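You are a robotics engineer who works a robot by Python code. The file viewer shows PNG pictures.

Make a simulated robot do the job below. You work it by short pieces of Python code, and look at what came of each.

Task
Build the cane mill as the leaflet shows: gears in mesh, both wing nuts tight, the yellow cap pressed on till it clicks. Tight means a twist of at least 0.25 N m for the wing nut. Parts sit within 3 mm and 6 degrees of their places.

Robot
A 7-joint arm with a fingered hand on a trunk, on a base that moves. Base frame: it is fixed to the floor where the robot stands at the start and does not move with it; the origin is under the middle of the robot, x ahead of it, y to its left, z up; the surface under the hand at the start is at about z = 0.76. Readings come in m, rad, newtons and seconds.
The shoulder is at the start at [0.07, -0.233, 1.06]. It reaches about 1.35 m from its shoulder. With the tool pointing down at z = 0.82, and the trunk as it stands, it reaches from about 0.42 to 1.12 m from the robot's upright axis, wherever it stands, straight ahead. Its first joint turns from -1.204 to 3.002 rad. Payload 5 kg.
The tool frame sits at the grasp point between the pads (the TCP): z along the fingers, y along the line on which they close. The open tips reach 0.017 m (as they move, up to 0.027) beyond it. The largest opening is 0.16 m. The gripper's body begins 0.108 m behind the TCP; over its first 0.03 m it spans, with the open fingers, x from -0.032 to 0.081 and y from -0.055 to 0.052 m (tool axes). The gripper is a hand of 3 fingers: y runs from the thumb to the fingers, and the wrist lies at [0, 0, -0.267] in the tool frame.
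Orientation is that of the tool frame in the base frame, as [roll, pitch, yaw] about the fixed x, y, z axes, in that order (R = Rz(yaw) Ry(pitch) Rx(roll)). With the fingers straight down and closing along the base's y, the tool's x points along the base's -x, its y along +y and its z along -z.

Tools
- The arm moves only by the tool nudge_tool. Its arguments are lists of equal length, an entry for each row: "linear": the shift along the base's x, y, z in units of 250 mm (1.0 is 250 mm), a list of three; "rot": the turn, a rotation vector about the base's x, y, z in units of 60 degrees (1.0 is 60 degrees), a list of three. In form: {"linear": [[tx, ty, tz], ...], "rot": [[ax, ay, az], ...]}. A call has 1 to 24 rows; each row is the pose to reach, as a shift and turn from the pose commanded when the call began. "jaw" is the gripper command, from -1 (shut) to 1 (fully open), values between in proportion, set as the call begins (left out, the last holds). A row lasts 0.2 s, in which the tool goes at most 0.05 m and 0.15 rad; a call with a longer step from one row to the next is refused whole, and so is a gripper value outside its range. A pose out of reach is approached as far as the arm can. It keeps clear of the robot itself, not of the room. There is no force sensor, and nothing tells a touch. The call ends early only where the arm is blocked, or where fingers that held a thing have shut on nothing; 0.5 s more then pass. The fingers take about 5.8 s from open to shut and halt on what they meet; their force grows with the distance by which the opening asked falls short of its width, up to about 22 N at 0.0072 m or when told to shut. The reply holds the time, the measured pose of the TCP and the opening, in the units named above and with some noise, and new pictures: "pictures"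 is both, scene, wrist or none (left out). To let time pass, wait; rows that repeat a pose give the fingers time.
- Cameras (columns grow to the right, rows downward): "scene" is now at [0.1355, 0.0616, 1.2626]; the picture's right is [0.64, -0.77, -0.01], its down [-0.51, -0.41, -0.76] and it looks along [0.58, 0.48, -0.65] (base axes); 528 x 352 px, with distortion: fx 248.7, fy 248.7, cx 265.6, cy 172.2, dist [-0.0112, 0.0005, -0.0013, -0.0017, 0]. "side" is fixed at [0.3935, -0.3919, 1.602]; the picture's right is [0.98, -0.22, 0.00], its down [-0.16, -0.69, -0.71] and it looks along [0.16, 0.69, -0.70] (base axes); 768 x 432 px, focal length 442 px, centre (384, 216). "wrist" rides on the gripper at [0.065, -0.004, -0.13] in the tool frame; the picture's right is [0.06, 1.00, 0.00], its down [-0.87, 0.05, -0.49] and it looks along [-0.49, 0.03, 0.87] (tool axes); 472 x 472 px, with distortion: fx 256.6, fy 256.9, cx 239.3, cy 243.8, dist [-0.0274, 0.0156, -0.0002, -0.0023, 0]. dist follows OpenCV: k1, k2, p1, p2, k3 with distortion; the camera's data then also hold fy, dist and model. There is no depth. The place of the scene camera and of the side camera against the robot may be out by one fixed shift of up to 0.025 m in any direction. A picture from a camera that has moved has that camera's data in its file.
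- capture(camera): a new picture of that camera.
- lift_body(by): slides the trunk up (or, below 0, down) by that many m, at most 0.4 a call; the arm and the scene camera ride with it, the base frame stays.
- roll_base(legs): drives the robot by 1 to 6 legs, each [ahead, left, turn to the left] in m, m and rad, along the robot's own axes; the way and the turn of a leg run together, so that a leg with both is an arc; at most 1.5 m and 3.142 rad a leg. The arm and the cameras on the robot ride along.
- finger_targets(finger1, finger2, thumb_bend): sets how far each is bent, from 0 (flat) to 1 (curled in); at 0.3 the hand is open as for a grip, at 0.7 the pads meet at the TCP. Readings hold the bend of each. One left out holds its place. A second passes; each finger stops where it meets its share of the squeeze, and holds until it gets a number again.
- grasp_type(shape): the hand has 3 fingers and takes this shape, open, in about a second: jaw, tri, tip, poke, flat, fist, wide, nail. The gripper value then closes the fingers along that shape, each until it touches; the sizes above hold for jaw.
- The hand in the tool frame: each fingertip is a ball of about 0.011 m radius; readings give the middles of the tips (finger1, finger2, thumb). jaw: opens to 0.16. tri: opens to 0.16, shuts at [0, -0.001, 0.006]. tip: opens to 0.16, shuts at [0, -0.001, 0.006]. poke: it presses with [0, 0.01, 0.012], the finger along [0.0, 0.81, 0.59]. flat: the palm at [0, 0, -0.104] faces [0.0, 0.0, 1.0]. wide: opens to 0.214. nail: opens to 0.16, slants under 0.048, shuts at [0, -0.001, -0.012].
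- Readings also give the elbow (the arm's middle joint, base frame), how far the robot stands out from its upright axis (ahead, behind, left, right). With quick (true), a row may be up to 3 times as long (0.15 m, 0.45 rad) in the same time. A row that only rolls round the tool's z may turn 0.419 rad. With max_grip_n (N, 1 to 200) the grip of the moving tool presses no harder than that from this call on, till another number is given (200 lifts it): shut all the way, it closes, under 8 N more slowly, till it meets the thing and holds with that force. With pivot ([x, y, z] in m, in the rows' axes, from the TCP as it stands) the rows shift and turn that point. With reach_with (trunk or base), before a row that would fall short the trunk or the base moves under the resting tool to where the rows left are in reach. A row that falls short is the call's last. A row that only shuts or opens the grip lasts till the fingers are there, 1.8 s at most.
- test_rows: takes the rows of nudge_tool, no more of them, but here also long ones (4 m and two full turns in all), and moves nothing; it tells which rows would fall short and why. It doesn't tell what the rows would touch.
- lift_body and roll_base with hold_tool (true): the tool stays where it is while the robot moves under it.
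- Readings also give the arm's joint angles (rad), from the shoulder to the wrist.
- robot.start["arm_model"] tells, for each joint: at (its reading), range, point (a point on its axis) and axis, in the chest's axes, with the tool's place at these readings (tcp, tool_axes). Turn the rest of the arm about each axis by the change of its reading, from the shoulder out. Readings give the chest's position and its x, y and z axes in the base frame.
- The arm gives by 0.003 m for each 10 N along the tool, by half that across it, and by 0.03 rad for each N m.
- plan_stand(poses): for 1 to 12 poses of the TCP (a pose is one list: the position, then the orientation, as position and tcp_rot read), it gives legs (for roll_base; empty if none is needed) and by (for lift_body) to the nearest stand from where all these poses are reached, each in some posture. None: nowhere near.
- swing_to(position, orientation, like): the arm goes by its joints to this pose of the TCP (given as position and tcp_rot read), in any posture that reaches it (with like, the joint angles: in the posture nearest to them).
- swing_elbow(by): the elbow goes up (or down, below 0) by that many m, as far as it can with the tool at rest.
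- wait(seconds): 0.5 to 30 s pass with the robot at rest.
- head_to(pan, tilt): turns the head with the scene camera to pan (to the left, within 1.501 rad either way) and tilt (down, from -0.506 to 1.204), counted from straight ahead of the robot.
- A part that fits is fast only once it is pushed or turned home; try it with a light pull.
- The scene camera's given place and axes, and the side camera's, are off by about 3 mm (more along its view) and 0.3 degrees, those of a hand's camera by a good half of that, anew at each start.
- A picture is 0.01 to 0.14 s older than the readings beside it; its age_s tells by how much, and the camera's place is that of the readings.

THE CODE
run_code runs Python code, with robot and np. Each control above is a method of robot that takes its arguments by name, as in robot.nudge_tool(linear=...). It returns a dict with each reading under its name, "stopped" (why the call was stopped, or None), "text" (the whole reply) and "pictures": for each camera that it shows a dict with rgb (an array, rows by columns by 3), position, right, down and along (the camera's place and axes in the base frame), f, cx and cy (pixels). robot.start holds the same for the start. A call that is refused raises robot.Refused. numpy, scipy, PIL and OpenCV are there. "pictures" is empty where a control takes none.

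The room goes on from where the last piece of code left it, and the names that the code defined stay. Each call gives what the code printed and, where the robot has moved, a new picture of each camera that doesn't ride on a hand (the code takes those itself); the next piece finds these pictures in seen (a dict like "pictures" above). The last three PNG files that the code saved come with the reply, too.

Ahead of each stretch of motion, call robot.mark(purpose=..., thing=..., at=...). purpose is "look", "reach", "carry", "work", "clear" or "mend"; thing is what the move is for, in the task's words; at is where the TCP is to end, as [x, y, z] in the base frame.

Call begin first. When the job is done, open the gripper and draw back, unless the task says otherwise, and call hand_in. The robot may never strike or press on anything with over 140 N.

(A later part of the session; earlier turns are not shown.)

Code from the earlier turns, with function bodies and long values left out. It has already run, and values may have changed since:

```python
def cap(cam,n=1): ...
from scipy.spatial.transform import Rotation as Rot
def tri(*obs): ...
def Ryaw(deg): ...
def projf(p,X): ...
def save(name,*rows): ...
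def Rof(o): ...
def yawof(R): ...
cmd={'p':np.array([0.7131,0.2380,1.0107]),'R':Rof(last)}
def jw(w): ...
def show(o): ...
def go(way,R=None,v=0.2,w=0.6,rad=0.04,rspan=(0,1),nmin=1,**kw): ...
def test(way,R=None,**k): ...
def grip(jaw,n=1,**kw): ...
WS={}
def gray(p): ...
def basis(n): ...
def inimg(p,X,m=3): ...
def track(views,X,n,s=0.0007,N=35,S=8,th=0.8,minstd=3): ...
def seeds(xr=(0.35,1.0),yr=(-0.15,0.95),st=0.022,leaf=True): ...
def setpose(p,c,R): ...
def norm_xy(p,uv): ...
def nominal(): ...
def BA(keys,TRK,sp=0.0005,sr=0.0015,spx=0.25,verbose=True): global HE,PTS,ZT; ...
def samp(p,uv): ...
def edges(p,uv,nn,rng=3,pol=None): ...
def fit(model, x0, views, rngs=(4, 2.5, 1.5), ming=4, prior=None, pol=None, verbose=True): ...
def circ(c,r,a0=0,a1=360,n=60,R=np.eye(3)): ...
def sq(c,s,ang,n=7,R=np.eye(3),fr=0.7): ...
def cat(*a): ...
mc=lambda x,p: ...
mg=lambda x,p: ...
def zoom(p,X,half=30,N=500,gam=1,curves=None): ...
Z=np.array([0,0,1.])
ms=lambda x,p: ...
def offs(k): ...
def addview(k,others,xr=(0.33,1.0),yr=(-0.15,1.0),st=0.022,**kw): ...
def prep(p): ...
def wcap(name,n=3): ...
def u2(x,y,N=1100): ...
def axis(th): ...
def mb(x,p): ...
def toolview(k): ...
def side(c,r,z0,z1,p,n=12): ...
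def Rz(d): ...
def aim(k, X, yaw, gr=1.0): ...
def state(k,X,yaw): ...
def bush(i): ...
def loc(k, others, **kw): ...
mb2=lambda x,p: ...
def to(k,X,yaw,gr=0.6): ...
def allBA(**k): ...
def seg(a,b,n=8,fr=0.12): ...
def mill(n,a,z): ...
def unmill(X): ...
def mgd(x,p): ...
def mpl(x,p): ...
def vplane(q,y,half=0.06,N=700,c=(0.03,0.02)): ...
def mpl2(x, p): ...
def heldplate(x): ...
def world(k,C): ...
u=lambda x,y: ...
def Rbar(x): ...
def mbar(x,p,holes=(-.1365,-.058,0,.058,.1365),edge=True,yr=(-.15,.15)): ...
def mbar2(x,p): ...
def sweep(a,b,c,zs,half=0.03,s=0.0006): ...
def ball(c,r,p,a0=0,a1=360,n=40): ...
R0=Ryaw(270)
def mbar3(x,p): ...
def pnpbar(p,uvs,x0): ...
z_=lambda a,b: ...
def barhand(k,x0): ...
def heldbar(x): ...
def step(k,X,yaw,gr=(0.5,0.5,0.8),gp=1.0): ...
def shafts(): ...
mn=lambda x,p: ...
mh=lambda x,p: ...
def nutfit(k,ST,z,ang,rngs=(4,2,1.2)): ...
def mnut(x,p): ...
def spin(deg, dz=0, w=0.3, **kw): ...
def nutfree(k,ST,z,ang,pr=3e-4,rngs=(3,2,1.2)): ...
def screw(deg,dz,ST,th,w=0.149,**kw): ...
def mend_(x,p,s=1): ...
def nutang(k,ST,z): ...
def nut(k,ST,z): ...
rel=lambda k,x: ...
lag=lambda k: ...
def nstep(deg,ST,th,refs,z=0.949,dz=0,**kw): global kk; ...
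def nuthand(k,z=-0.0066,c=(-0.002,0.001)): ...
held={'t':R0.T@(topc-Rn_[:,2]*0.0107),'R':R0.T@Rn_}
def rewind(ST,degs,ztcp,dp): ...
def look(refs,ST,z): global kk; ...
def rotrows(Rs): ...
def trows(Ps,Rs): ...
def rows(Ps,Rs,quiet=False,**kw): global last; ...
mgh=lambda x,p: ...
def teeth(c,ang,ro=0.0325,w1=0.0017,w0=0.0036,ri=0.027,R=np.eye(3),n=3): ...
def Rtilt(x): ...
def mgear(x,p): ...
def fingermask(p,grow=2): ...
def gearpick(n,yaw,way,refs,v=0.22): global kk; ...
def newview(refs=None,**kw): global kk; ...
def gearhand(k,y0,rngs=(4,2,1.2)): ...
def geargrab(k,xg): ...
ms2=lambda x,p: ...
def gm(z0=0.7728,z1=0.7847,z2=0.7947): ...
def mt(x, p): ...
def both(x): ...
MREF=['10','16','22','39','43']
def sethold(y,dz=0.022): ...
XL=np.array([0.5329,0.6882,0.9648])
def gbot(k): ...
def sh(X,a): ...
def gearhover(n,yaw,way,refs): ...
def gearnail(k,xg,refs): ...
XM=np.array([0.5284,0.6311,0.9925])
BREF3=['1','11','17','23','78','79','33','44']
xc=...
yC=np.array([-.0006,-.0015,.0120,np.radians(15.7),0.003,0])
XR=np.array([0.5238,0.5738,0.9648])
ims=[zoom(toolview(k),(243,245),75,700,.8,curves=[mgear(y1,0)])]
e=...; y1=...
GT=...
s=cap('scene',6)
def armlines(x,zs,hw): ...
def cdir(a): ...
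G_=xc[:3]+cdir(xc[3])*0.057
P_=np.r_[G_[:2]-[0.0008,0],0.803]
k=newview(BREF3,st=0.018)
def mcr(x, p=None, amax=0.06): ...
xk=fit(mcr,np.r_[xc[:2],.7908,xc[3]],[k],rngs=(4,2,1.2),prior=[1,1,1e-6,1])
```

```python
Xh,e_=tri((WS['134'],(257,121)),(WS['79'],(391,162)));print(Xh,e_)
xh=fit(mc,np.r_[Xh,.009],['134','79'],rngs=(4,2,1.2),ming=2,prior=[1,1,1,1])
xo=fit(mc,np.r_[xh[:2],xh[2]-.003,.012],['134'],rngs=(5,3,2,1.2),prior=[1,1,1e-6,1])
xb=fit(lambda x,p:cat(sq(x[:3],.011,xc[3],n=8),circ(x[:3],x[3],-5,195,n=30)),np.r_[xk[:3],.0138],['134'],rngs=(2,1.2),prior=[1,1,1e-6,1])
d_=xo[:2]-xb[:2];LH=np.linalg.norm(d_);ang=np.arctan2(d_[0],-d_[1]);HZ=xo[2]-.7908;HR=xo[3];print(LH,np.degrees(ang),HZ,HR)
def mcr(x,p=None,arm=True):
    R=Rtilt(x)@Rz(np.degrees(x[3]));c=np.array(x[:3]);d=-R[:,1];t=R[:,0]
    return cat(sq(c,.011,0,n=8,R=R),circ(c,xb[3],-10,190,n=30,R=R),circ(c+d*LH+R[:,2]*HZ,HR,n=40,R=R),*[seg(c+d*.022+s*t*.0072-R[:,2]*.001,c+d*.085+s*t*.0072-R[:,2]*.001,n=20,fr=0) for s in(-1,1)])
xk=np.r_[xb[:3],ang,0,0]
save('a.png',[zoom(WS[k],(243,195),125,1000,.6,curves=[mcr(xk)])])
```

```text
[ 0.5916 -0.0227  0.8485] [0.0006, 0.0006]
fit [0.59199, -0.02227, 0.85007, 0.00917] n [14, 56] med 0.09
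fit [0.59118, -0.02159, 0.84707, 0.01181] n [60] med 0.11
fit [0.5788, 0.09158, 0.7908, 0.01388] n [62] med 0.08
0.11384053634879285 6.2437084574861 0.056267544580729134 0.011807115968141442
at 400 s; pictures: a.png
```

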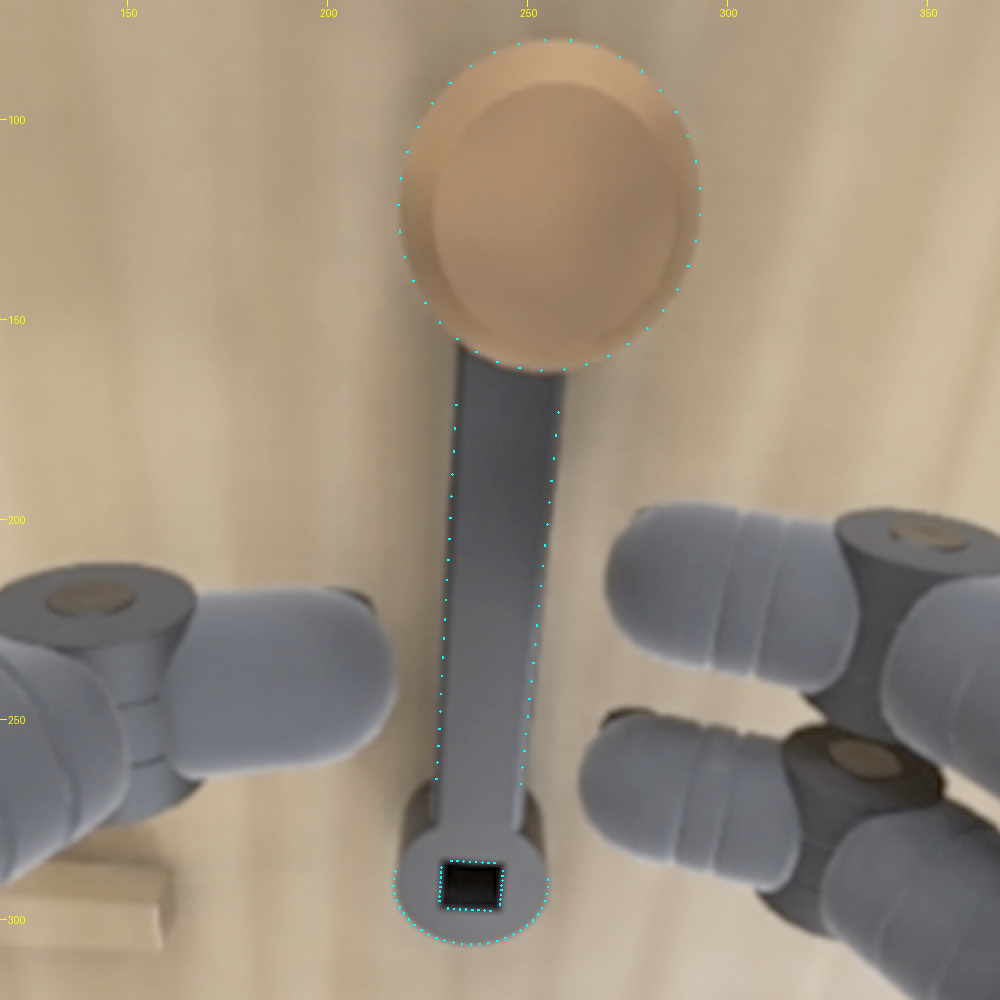

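```python
p=WS[k]
go(cmd['p']+[-0.0005,0,0.7748-p['bp'][2]],Rz(-0.2)@cmd['R'],v=0.045)
grip(-1,n=3,max_grip_n=16)
k=newview();p=WS[k];print(p['bp'],[np.round(p['bp']+p['bR']@t,4) for t in p['tips']])
def crankhand(k,y0,rngs=(5,3,2,1.2),prior=[1,1,2e-4,1,1,1]):
    y=fit(mcr,y0,[toolview(k)],rngs=rngs,verbose=False,prior=prior);print(k,'crank in hand',np.round(y[:3]*1e3,2),np.round(np.degrees(y[3:]),2));return y
Rw=R0@p['bR'].T
y0=np.r_[Rw@(xk[:3]-p['bp']),xk[3]+np.radians(270-yawof(p['bR'])),0,0];print(y0)
yk=crankhand(k,y0);kc0=k
save('a.png',[zoom(toolview(k),(243,215),140,900,.6,curves=[mcr(yk)])])
```

```text
t 400.9 stop None p [0.5861 0.0359 0.7741] err mm [1.  0.8 0.4] yaw 276.63 rerr deg [-0.35  0.1   0.23] w 0.0243
   tips [[0.0153, 0.023, -0.011], [-0.0156, 0.0225, -0.0114], [-0.0005, -0.0241, -0.0128]] bend [0.69, 0.69, 0.55] q [2.203, 0.873, -2.316, 1.916, -1.227, 0.279, -0.742]
t 402.4 stop None p [0.586  0.036  0.7739] err mm [0.9 0.9 0.2] yaw 276.52 rerr deg [-0.35  0.1   0.12] w 0.0112
   tips [[0.0148, 0.0161, -0.0127], [-0.0151, 0.0151, -0.012], [0.0, -0.0181, -0.0149]] bend [0.72, 0.72, 0.58] q [2.203, 0.873, -2.316, 1.916, -1.227, 0.279, -0.742]
[0.5856 0.0357 0.7741] [array([0.5713, 0.0192, 0.7869]), array([0.5689, 0.049 , 0.786 ]), array([0.6036, 0.0378, 0.789 ])]
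[-0.0005  0.0562  0.0171 -0.0048  0.      0.    ]
135 crank in hand [ 0.48 56.22 17.22] [-1.03  0.58 -0.42]
at 402 s; pictures: scene, side, a.png
```

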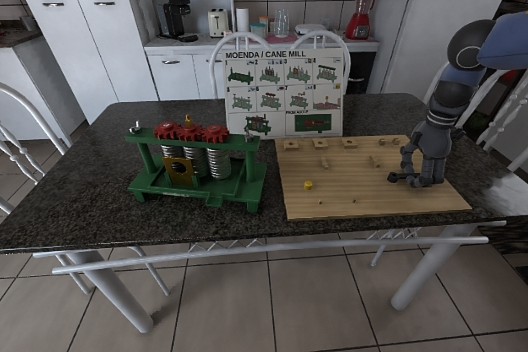

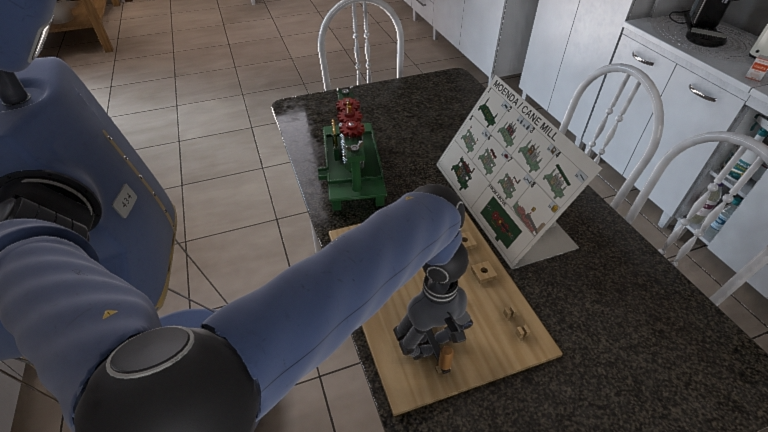

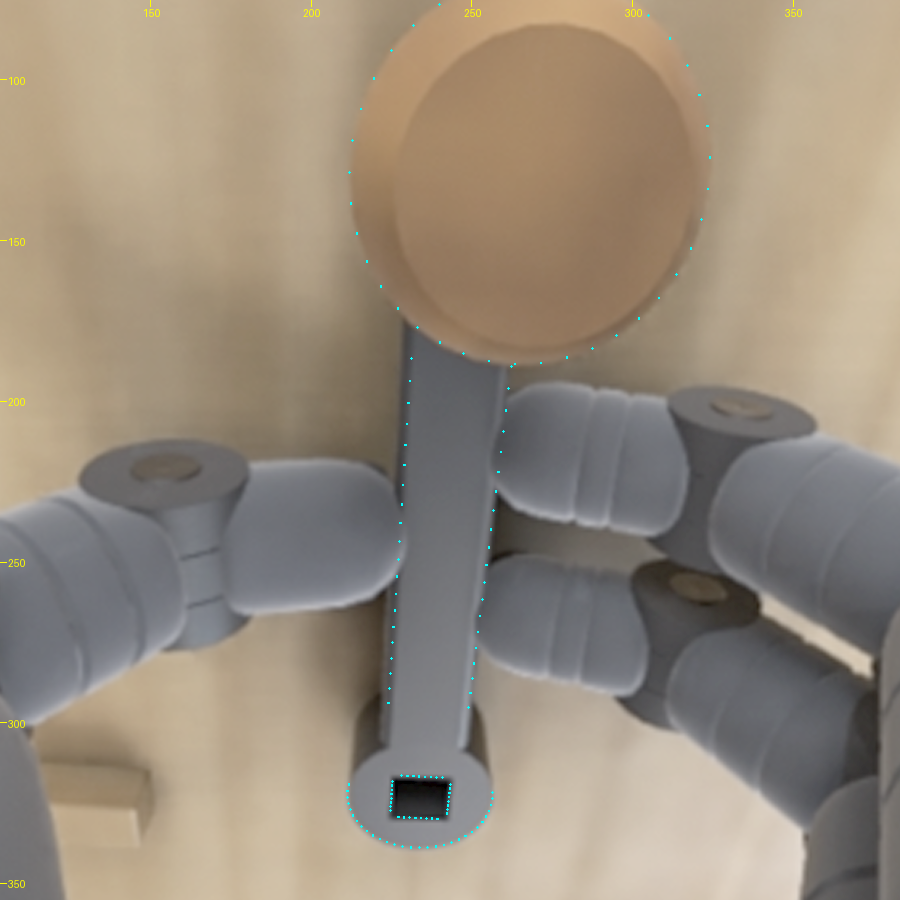

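```python
robot.mark(purpose='carry',thing='crank',at=[0.523,0.575,0.9646])
go(cmd['p']+Z*0.016,v=0.03)
k=newview();yk1=crankhand(k,yk,rngs=(10,6,3,2,1.2),prior=[1,2e-4,1,1,1,1])
s=cap('scene',3)
save('a.png',[zoom(toolview(k),(243,205),150,900,.6,curves=[mcr(yk1)]),zoom(s,(420,165),40,900,.6)])
```

```text
t 403.7 stop None p [0.5857 0.0365 0.7902] err mm [0.6 1.4 0.5] yaw 276.69 rerr deg [-0.22 -0.01  0.29] w 0.0111
   tips [[0.0148, 0.0161, -0.0127], [-0.0151, 0.0151, -0.012], [0.0, -0.0181, -0.0149]] bend [0.72, 0.73, 0.58] q [2.222, 0.874, -2.306, 1.915, -1.246, 0.298, -0.747]
136 crank in hand [ 0.19 56.17 18.91] [ 0.22  2.05 -2.71]
at 404 s; pictures: scene, side, a.png
```

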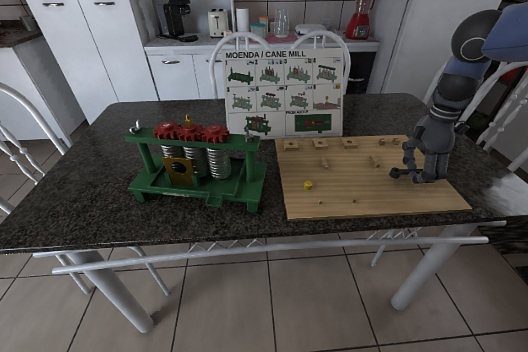

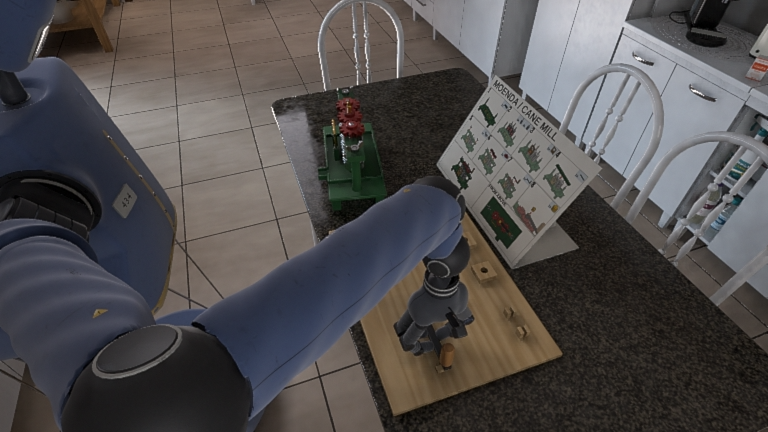

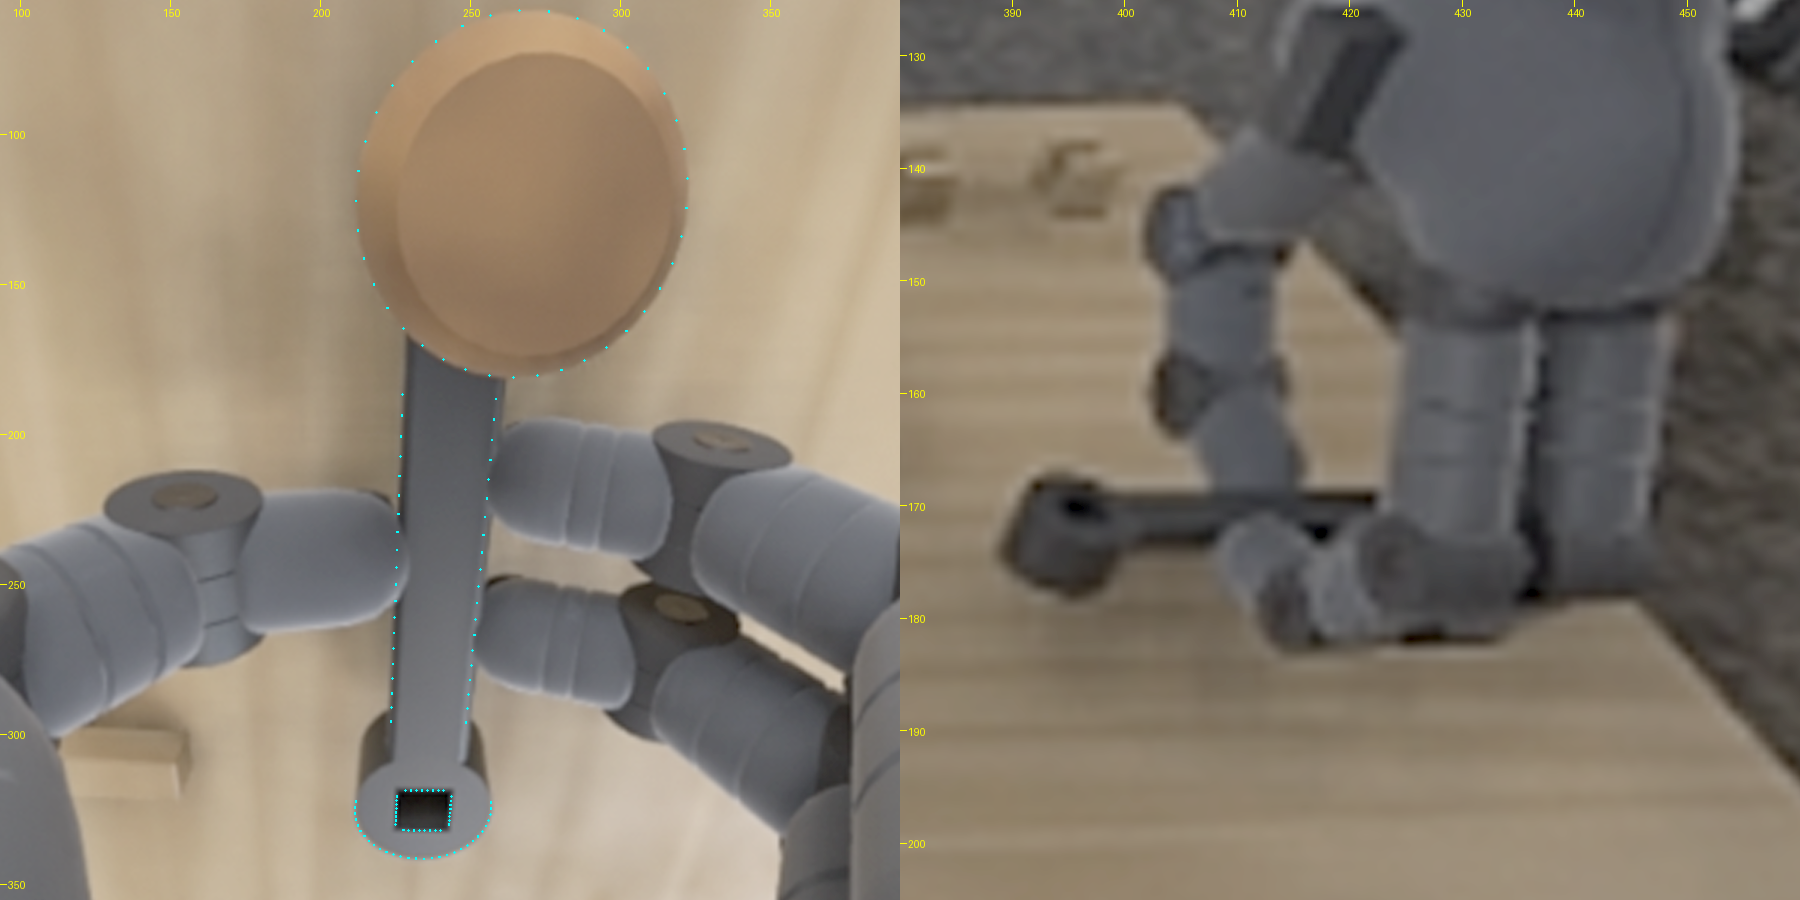

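```python
def mcr(x,p=None,hw=0.0078):
    R=Rtilt(x)@Rz(np.degrees(x[3]));c=np.array(x[:3]);d=-R[:,1];t=R[:,0]
    return cat(sq(c,.011,0,n=8,R=R),circ(c,xb[3],-10,190,n=30,R=R),circ(c+d*LH+R[:,2]*HZ,HR,n=40,R=R),*[seg(c+d*.022+s*t*hw-R[:,2]*.001,c+d*.085+s*t*hw-R[:,2]*.001,n=20,fr=0) for s in(-1,1)])
yk=crankhand(kc0,np.r_[yk[:3],np.radians(-.6),yk[4],np.radians(-1.2)],rngs=(2,1.2))
yk1=crankhand(k,np.r_[yk1[:3],yk[3],yk1[4],yk[5]],rngs=(2,1.2),prior=[1,2e-4,1,1,1,1])
import time;time.sleep(1.0)
k=newview();yk2=crankhand(k,yk1,rngs=(6,3,1.2),prior=[1,2e-4,1,.001,1,1]);print(robot.capture(camera='wrist').get('t'))
save('a.png',[zoom(toolview(j),(243,205),150,620,.6,curves=[mcr(yy)]) for j,yy in [(kc0,yk),('136',yk1),(k,yk2)]])
```

```text
135 crank in hand [ 0.47 56.27 17.34] [-0.45  0.6  -1.62]
136 crank in hand [ 0.27 56.17 18.87] [-0.23  2.06 -1.78]
137 crank in hand [ 0.27 56.16 18.88] [-0.24  2.06 -1.77]
None
at 404 s; pictures: a.png
```

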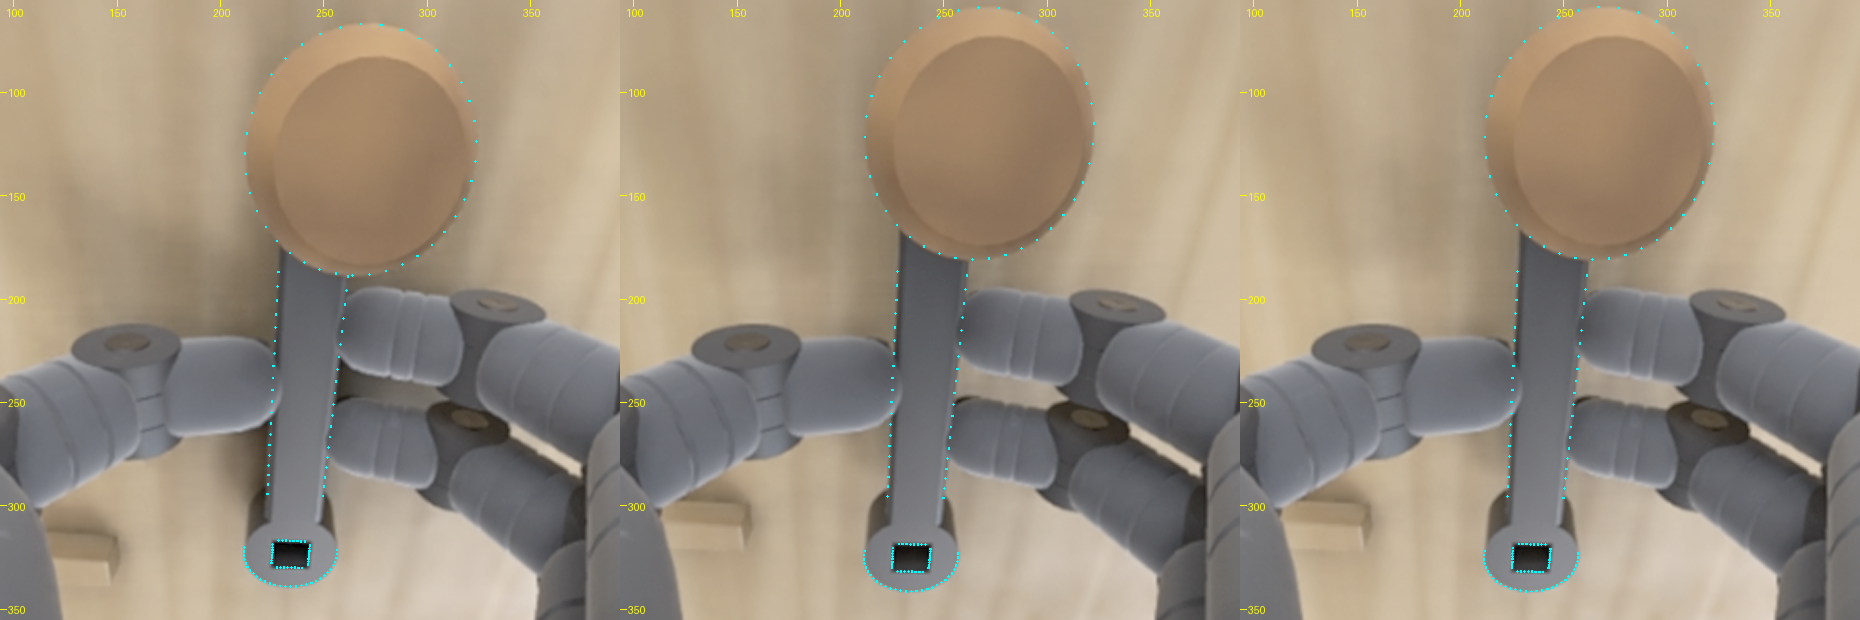

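```python
yK=np.r_[yk2[:3],np.radians([-0.4,2.0,-1.45])];sethold(yK,0.018)
XM=np.array([0.5285,0.6313,0.9925])
Rt=Rz(-5.7)@held['R'].T;P_=XM+Z*0.007-Rt@held['t']-[0.0,0.0008,0.0005];print(P_)
go([cmd['p']+[0,0.02,0.11],[0.535,0.30,1.025],P_+[0.0,-0.05,0.03],P_+Z*0.022,P_],Rt,v=0.17,rad=0.07)
k=newview(MREF,st=0.018);y1=crankhand(k,yK,rngs=(8,5,3,1.2),prior=[1,2e-4,1,.001,1,1]);sethold(y1,.018);state(k,XM,-5.7)
s=cap('scene',3)
save('a.png',[zoom(WS[k],(243,230),180,900,.7,curves=[world(k,mcr(y1)),shafts()]),zoom(s,(205,110),40,900,.6)])
```

```text
[0.5225 0.574  1.0001]
t 408.8 stop None p [0.5219 0.5754 1.0002] err mm [-0.6  1.4  0.1] yaw 264.55 rerr deg [-0.04  0.19 -0.16] w 0.0107
   tips [[0.0148, 0.0152, -0.0126], [-0.0151, 0.0151, -0.012], [0.0, -0.0181, -0.0149]] bend [0.73, 0.73, 0.58] q [2.34, 0.075, -1.932, 1.714, -1.204, 0.747, 0.141]
tracks 138 288
loc 138 [ 0.35  0.46 -0.21 -1.38 -0.11  0.04] med px 0.02
138 crank in hand [ 0.96 56.11 19.05] [-0.4   2.33 -0.16]
held - target mm [0.3  0.85 6.63] deg [ 0.29  1.45 -0.14]
at 409 s; pictures: scene, side, a.png
```

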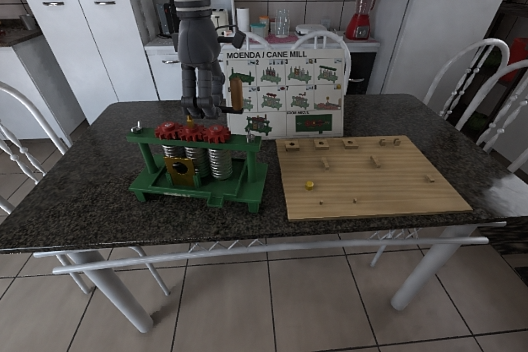

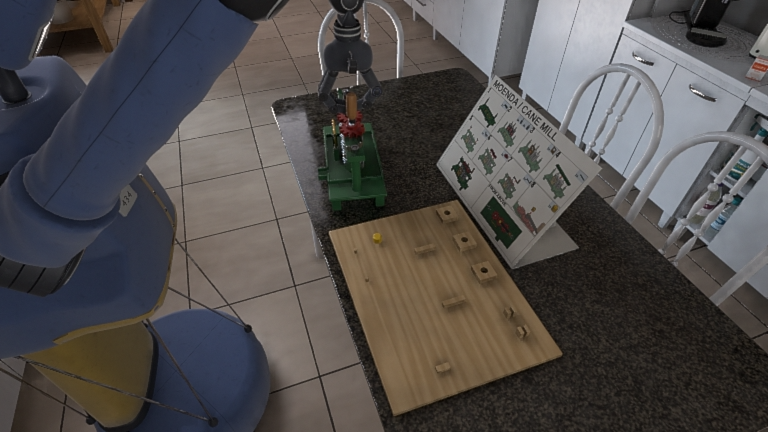

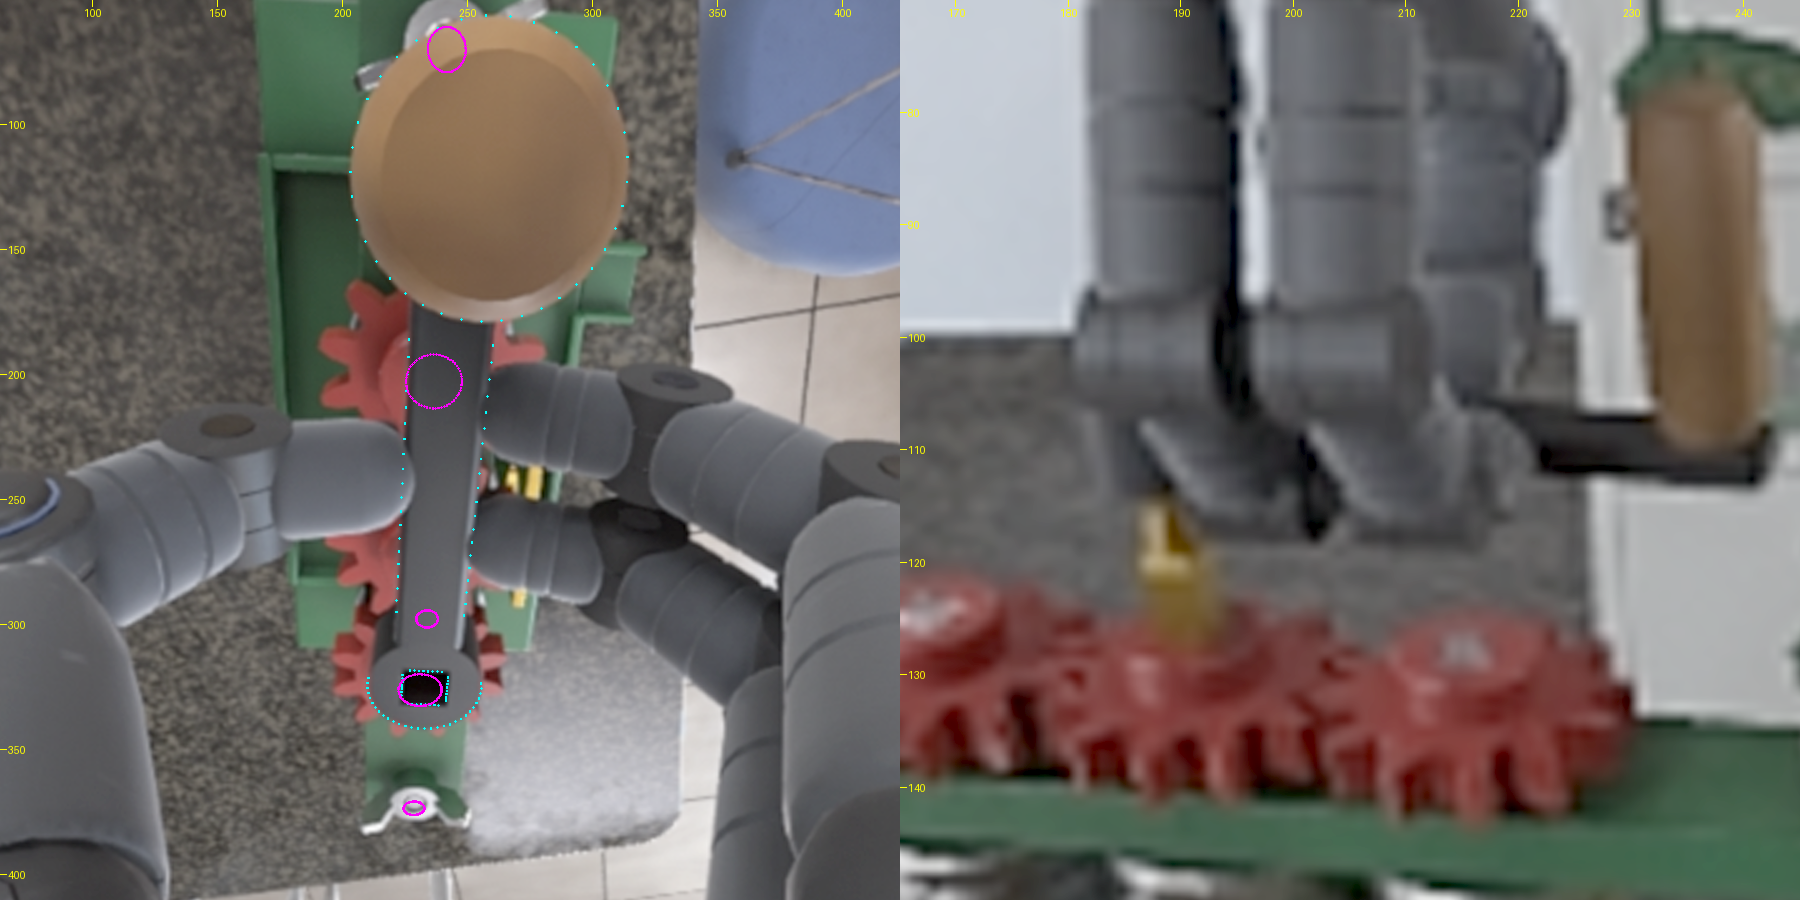

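```python
P_,R_=step(k,np.r_[XM[:2],0.987],-5.7,gr=(0.8,1.0,0.8),gp=0.6)
go([P_+Z*0.006,P_],R_,v=0.02,rspan=(0,.6))
k=newview(MREF,st=0.018);y1=crankhand(k,y1,rngs=(8,5,3,1.2),prior=[1,2e-4,1,.001,1,1]);sethold(y1,.018);e,r_=state(k,np.r_[XM[:2],.987],-5.7)
s=cap('scene',3)
save('a.png',[zoom(WS[k],(243,230),180,700,.7,curves=[world(k,mcr(y1))]),zoom(s,(205,110),40,700,.6)])
```

```text
held - target mm [ 0.3   0.85 12.13] deg [ 0.29  1.45 -0.14]
t 410.6 stop None p [0.5238 0.5756 0.9887] err mm [1.4 2.1 0.6] yaw 265.00 rerr deg [-0.03 -0.13  0.25] w 0.0107
   tips [[0.0148, 0.0152, -0.0126], [-0.0151, 0.0151, -0.012], [0.0, -0.0181, -0.0149]] bend [0.73, 0.73, 0.58] q [2.332, 0.079, -1.929, 1.74, -1.194, 0.7, 0.161]
tracks 139 286
loc 139 [-0.7  -0.73  0.17  0.18  0.95 -0.  ] med px 0.017
139 crank in hand [ 0.98 56.07 18.97] [-0.4   2.26 -0.22]
held - target mm [0.7  0.34 0.66] deg [ 0.12 -0.28  0.32]
at 411 s; pictures: scene, side, a.png
```

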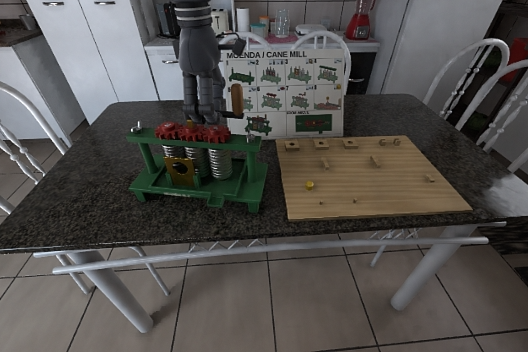

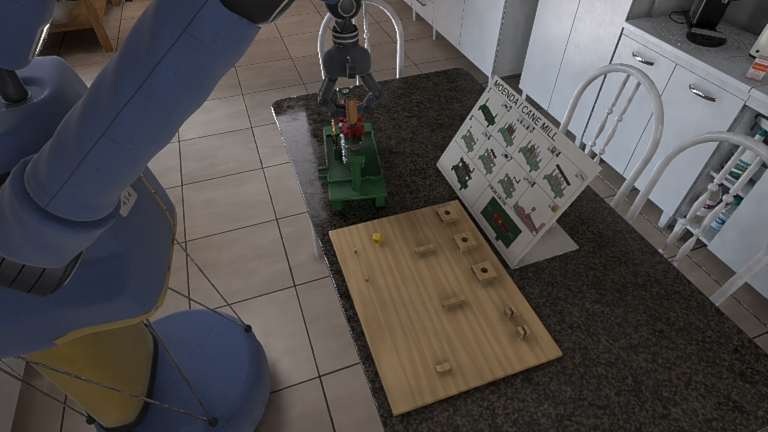

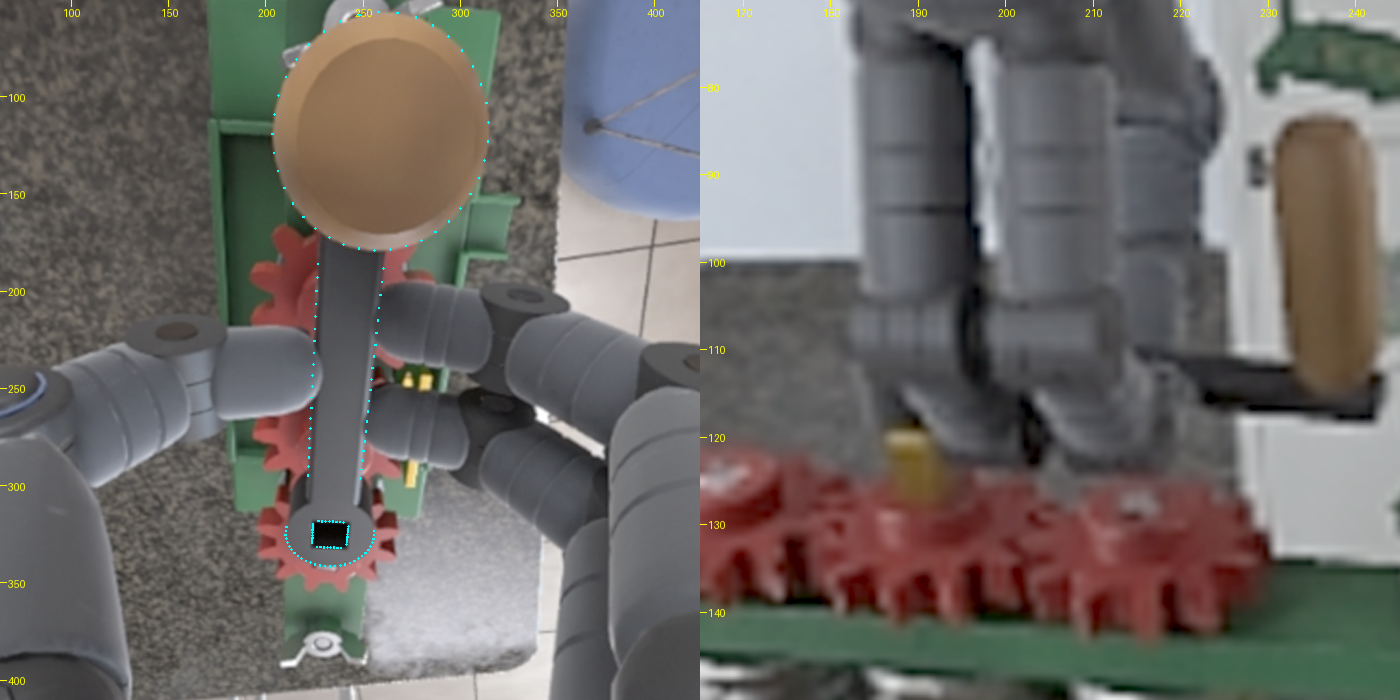

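```python
go(cmd['p']+[-0.0002,-0.0002,-0.0107],v=0.015)
k=newview(MREF,st=0.018);y2=crankhand(k,y1,rngs=(8,5,3,1.2),prior=[1,2e-4,1,.001,1,1]);sethold(y2,.018);e,r_=state(k,np.r_[XM[:2],.9637],-5.7)
s=cap('scene',3)
ims=[[zoom(WS[k],(243,230),180,600,.7,curves=[world(k,mcr(y2))]),zoom(s,(205,110),40,600,.6)]]
same=np.abs(WS[k]['fl'][60:190,200:320]-WS['139']['fl'][60:190,200:320]).mean();print(same)
if abs(y2[4]-y1[4])<np.radians(0.8) and same<8:
    go(cmd['p']-Z*(e[2]+0.0005),v=0.015)
    k=newview(MREF,st=0.018);y2=crankhand(k,y2,rngs=(8,5,3,1.2),prior=[1,2e-4,1,.001,1,1]);sethold(y2,.018);e,r_=state(k,np.r_[XM[:2],.9637],-5.7)
    s=cap('scene',3)
    ims.append([zoom(WS[k],(243,230),180,600,.7,curves=[world(k,mcr(y2))]),zoom(s,(205,110),40,600,.6)])
save('a.png',*ims)
```

```text
t 412.1 stop None p [0.5225 0.5741 0.9772] err mm [ 0.3  0.8 -0.2] yaw 265.06 rerr deg [0.1 0.1 0.3] w 0.0107
   tips [[0.0148, 0.0152, -0.0126], [-0.0151, 0.0151, -0.012], [-0.0004, -0.018, -0.0129]] bend [0.73, 0.73, 0.58] q [2.318, 0.082, -1.93, 1.752, -1.187, 0.682, 0.171]
tracks 140 280
loc 140 [-0.41 -0.39  0.21 -0.26 -1.15  0.59] med px 0.017
140 crank in hand [ 0.82 55.99 20.66] [-0.4   4.11  0.61]
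held - target mm [-0.25 -0.01 14.1 ] deg [2.07 0.4  0.33]
12.482848
at 412 s; pictures: scene, side, a.png
```

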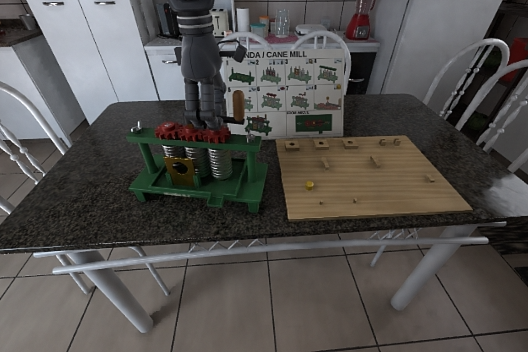

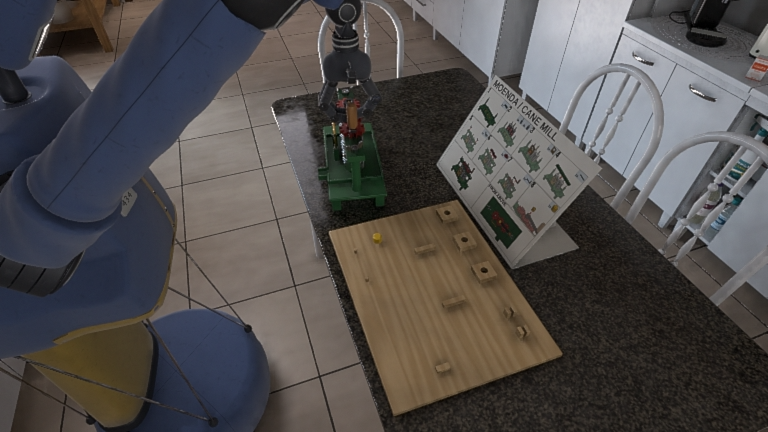

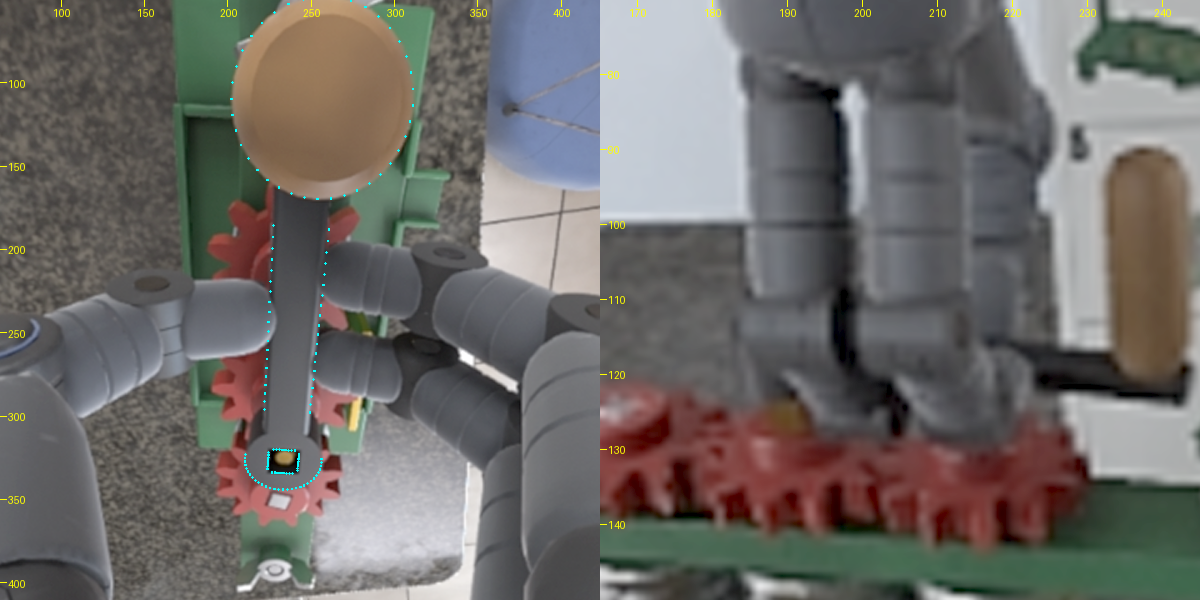

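```python
P_,R_=step(k,np.r_[XM[:2],0.9705],-5.7,gr=(1.0,0.5,0.5),gp=0.3)
go(P_,R_,v=0.01,nmin=4)
k=newview(MREF,st=0.018);y2=crankhand(k,y2,rngs=(10,6,3,1.2),prior=[1,2e-4,1,.001,1,1]);sethold(y2,.018);e,r_=state(k,np.r_[XM[:2],.9637],-5.7)
s=cap('scene',3)
save('a.png',[zoom(WS[k],(243,230),180,640,.7,curves=[world(k,mcr(y2))]),zoom(WS[k],(235,320),40,640,.7),zoom(s,(205,110),40,640,.6)])
```

```text
held - target mm [-0.25 -0.01  7.3 ] deg [2.07 0.4  0.33]
t 413.2 stop None p [0.524  0.5748 0.9724] err mm [1.9 1.5 0.3] yaw 264.66 rerr deg [ 0.17 -0.21  0.1 ] w 0.0107
   tips [[0.0148, 0.0152, -0.0126], [-0.0151, 0.0151, -0.012], [-0.0004, -0.018, -0.0129]] bend [0.73, 0.73, 0.58] q [2.323, 0.054, -1.943, 1.74, -1.206, 0.688, 0.166]
tracks 141 282
loc 141 [-0.39 -0.97  0.02 -2.06  0.47  0.67] med px 0.02
141 crank in hand [ 0.42 56.04 20.33] [-0.4   3.71  1.64]
held - target mm [-0.48  0.28  7.29] deg [-0.34  1.07 -0.03]
at 413 s; pictures: scene, side, a.png
```

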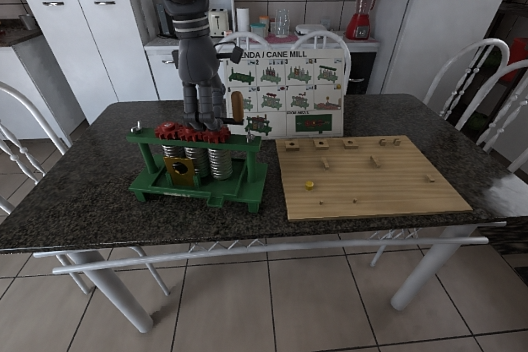

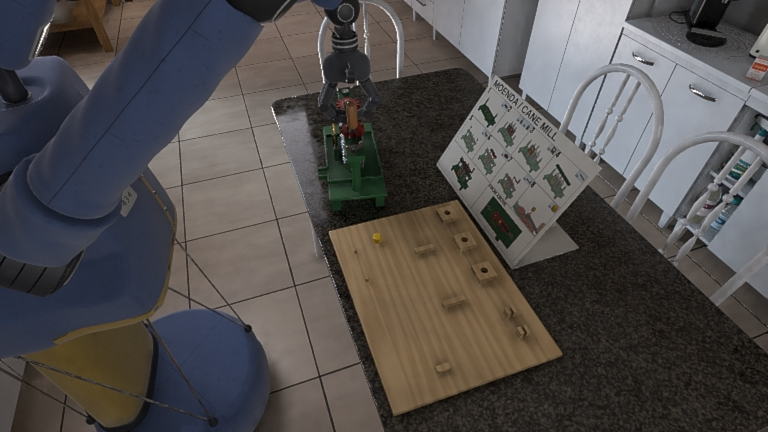

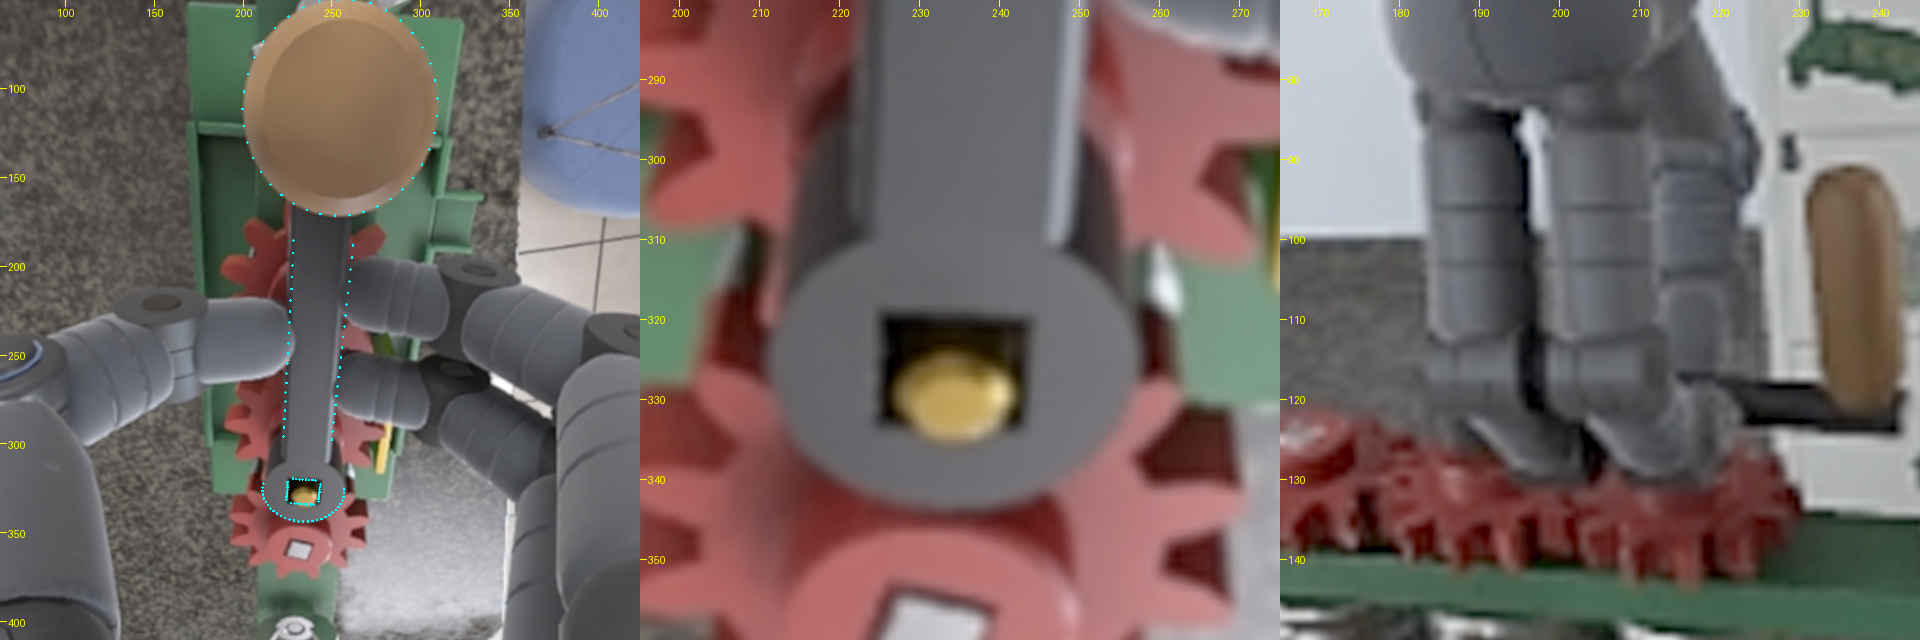

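```python
P_,R_=step(k,np.r_[XM[:2],0.9630],-5.7,gr=(0,0.3,0),gp=0.3)
go(P_,R_,v=0.01,nmin=4)
k=newview(MREF,st=0.018);y2=crankhand(k,y2,rngs=(10,6,3,1.2),prior=[1,2e-4,1,.001,1,1]);sethold(y2,.018);e,r_=state(k,np.r_[XM[:2],.9637],-5.7);print(WS[k]['bp'])
s=cap('scene',3)
save('a.png',[zoom(WS[k],(243,230),180,640,.7,curves=[world(k,mcr(y2))]),zoom(WS[k],(235,320),40,640,.7),zoom(s,(205,110),40,640,.6)])
```

```text
held - target mm [-0.48  0.28  7.99] deg [-0.34  1.07 -0.03]
t 414.7 stop None p [0.5215 0.5751 0.9651] err mm [-0.8  1.8  1. ] yaw 264.66 rerr deg [0.05 0.   0.11] w 0.0108
   tips [[0.0148, 0.0152, -0.0126], [-0.0147, 0.014, -0.0128], [-0.0004, -0.018, -0.0129]] bend [0.73, 0.73, 0.58] q [2.313, 0.054, -1.943, 1.749, -1.203, 0.674, 0.176]
tracks 142 271
loc 142 [ 0.08 -0.71 -0.09 -1.36  0.59  0.51] med px 0.018
142 crank in hand [ 0.97 56.01 21.29] [-0.39  4.65  0.93]
held - target mm [-0.3   0.24  0.14] deg [ 0.48  0.28 -0.02]
[0.5222 0.5743 0.9647]
at 415 s; pictures: scene, side, a.png
```

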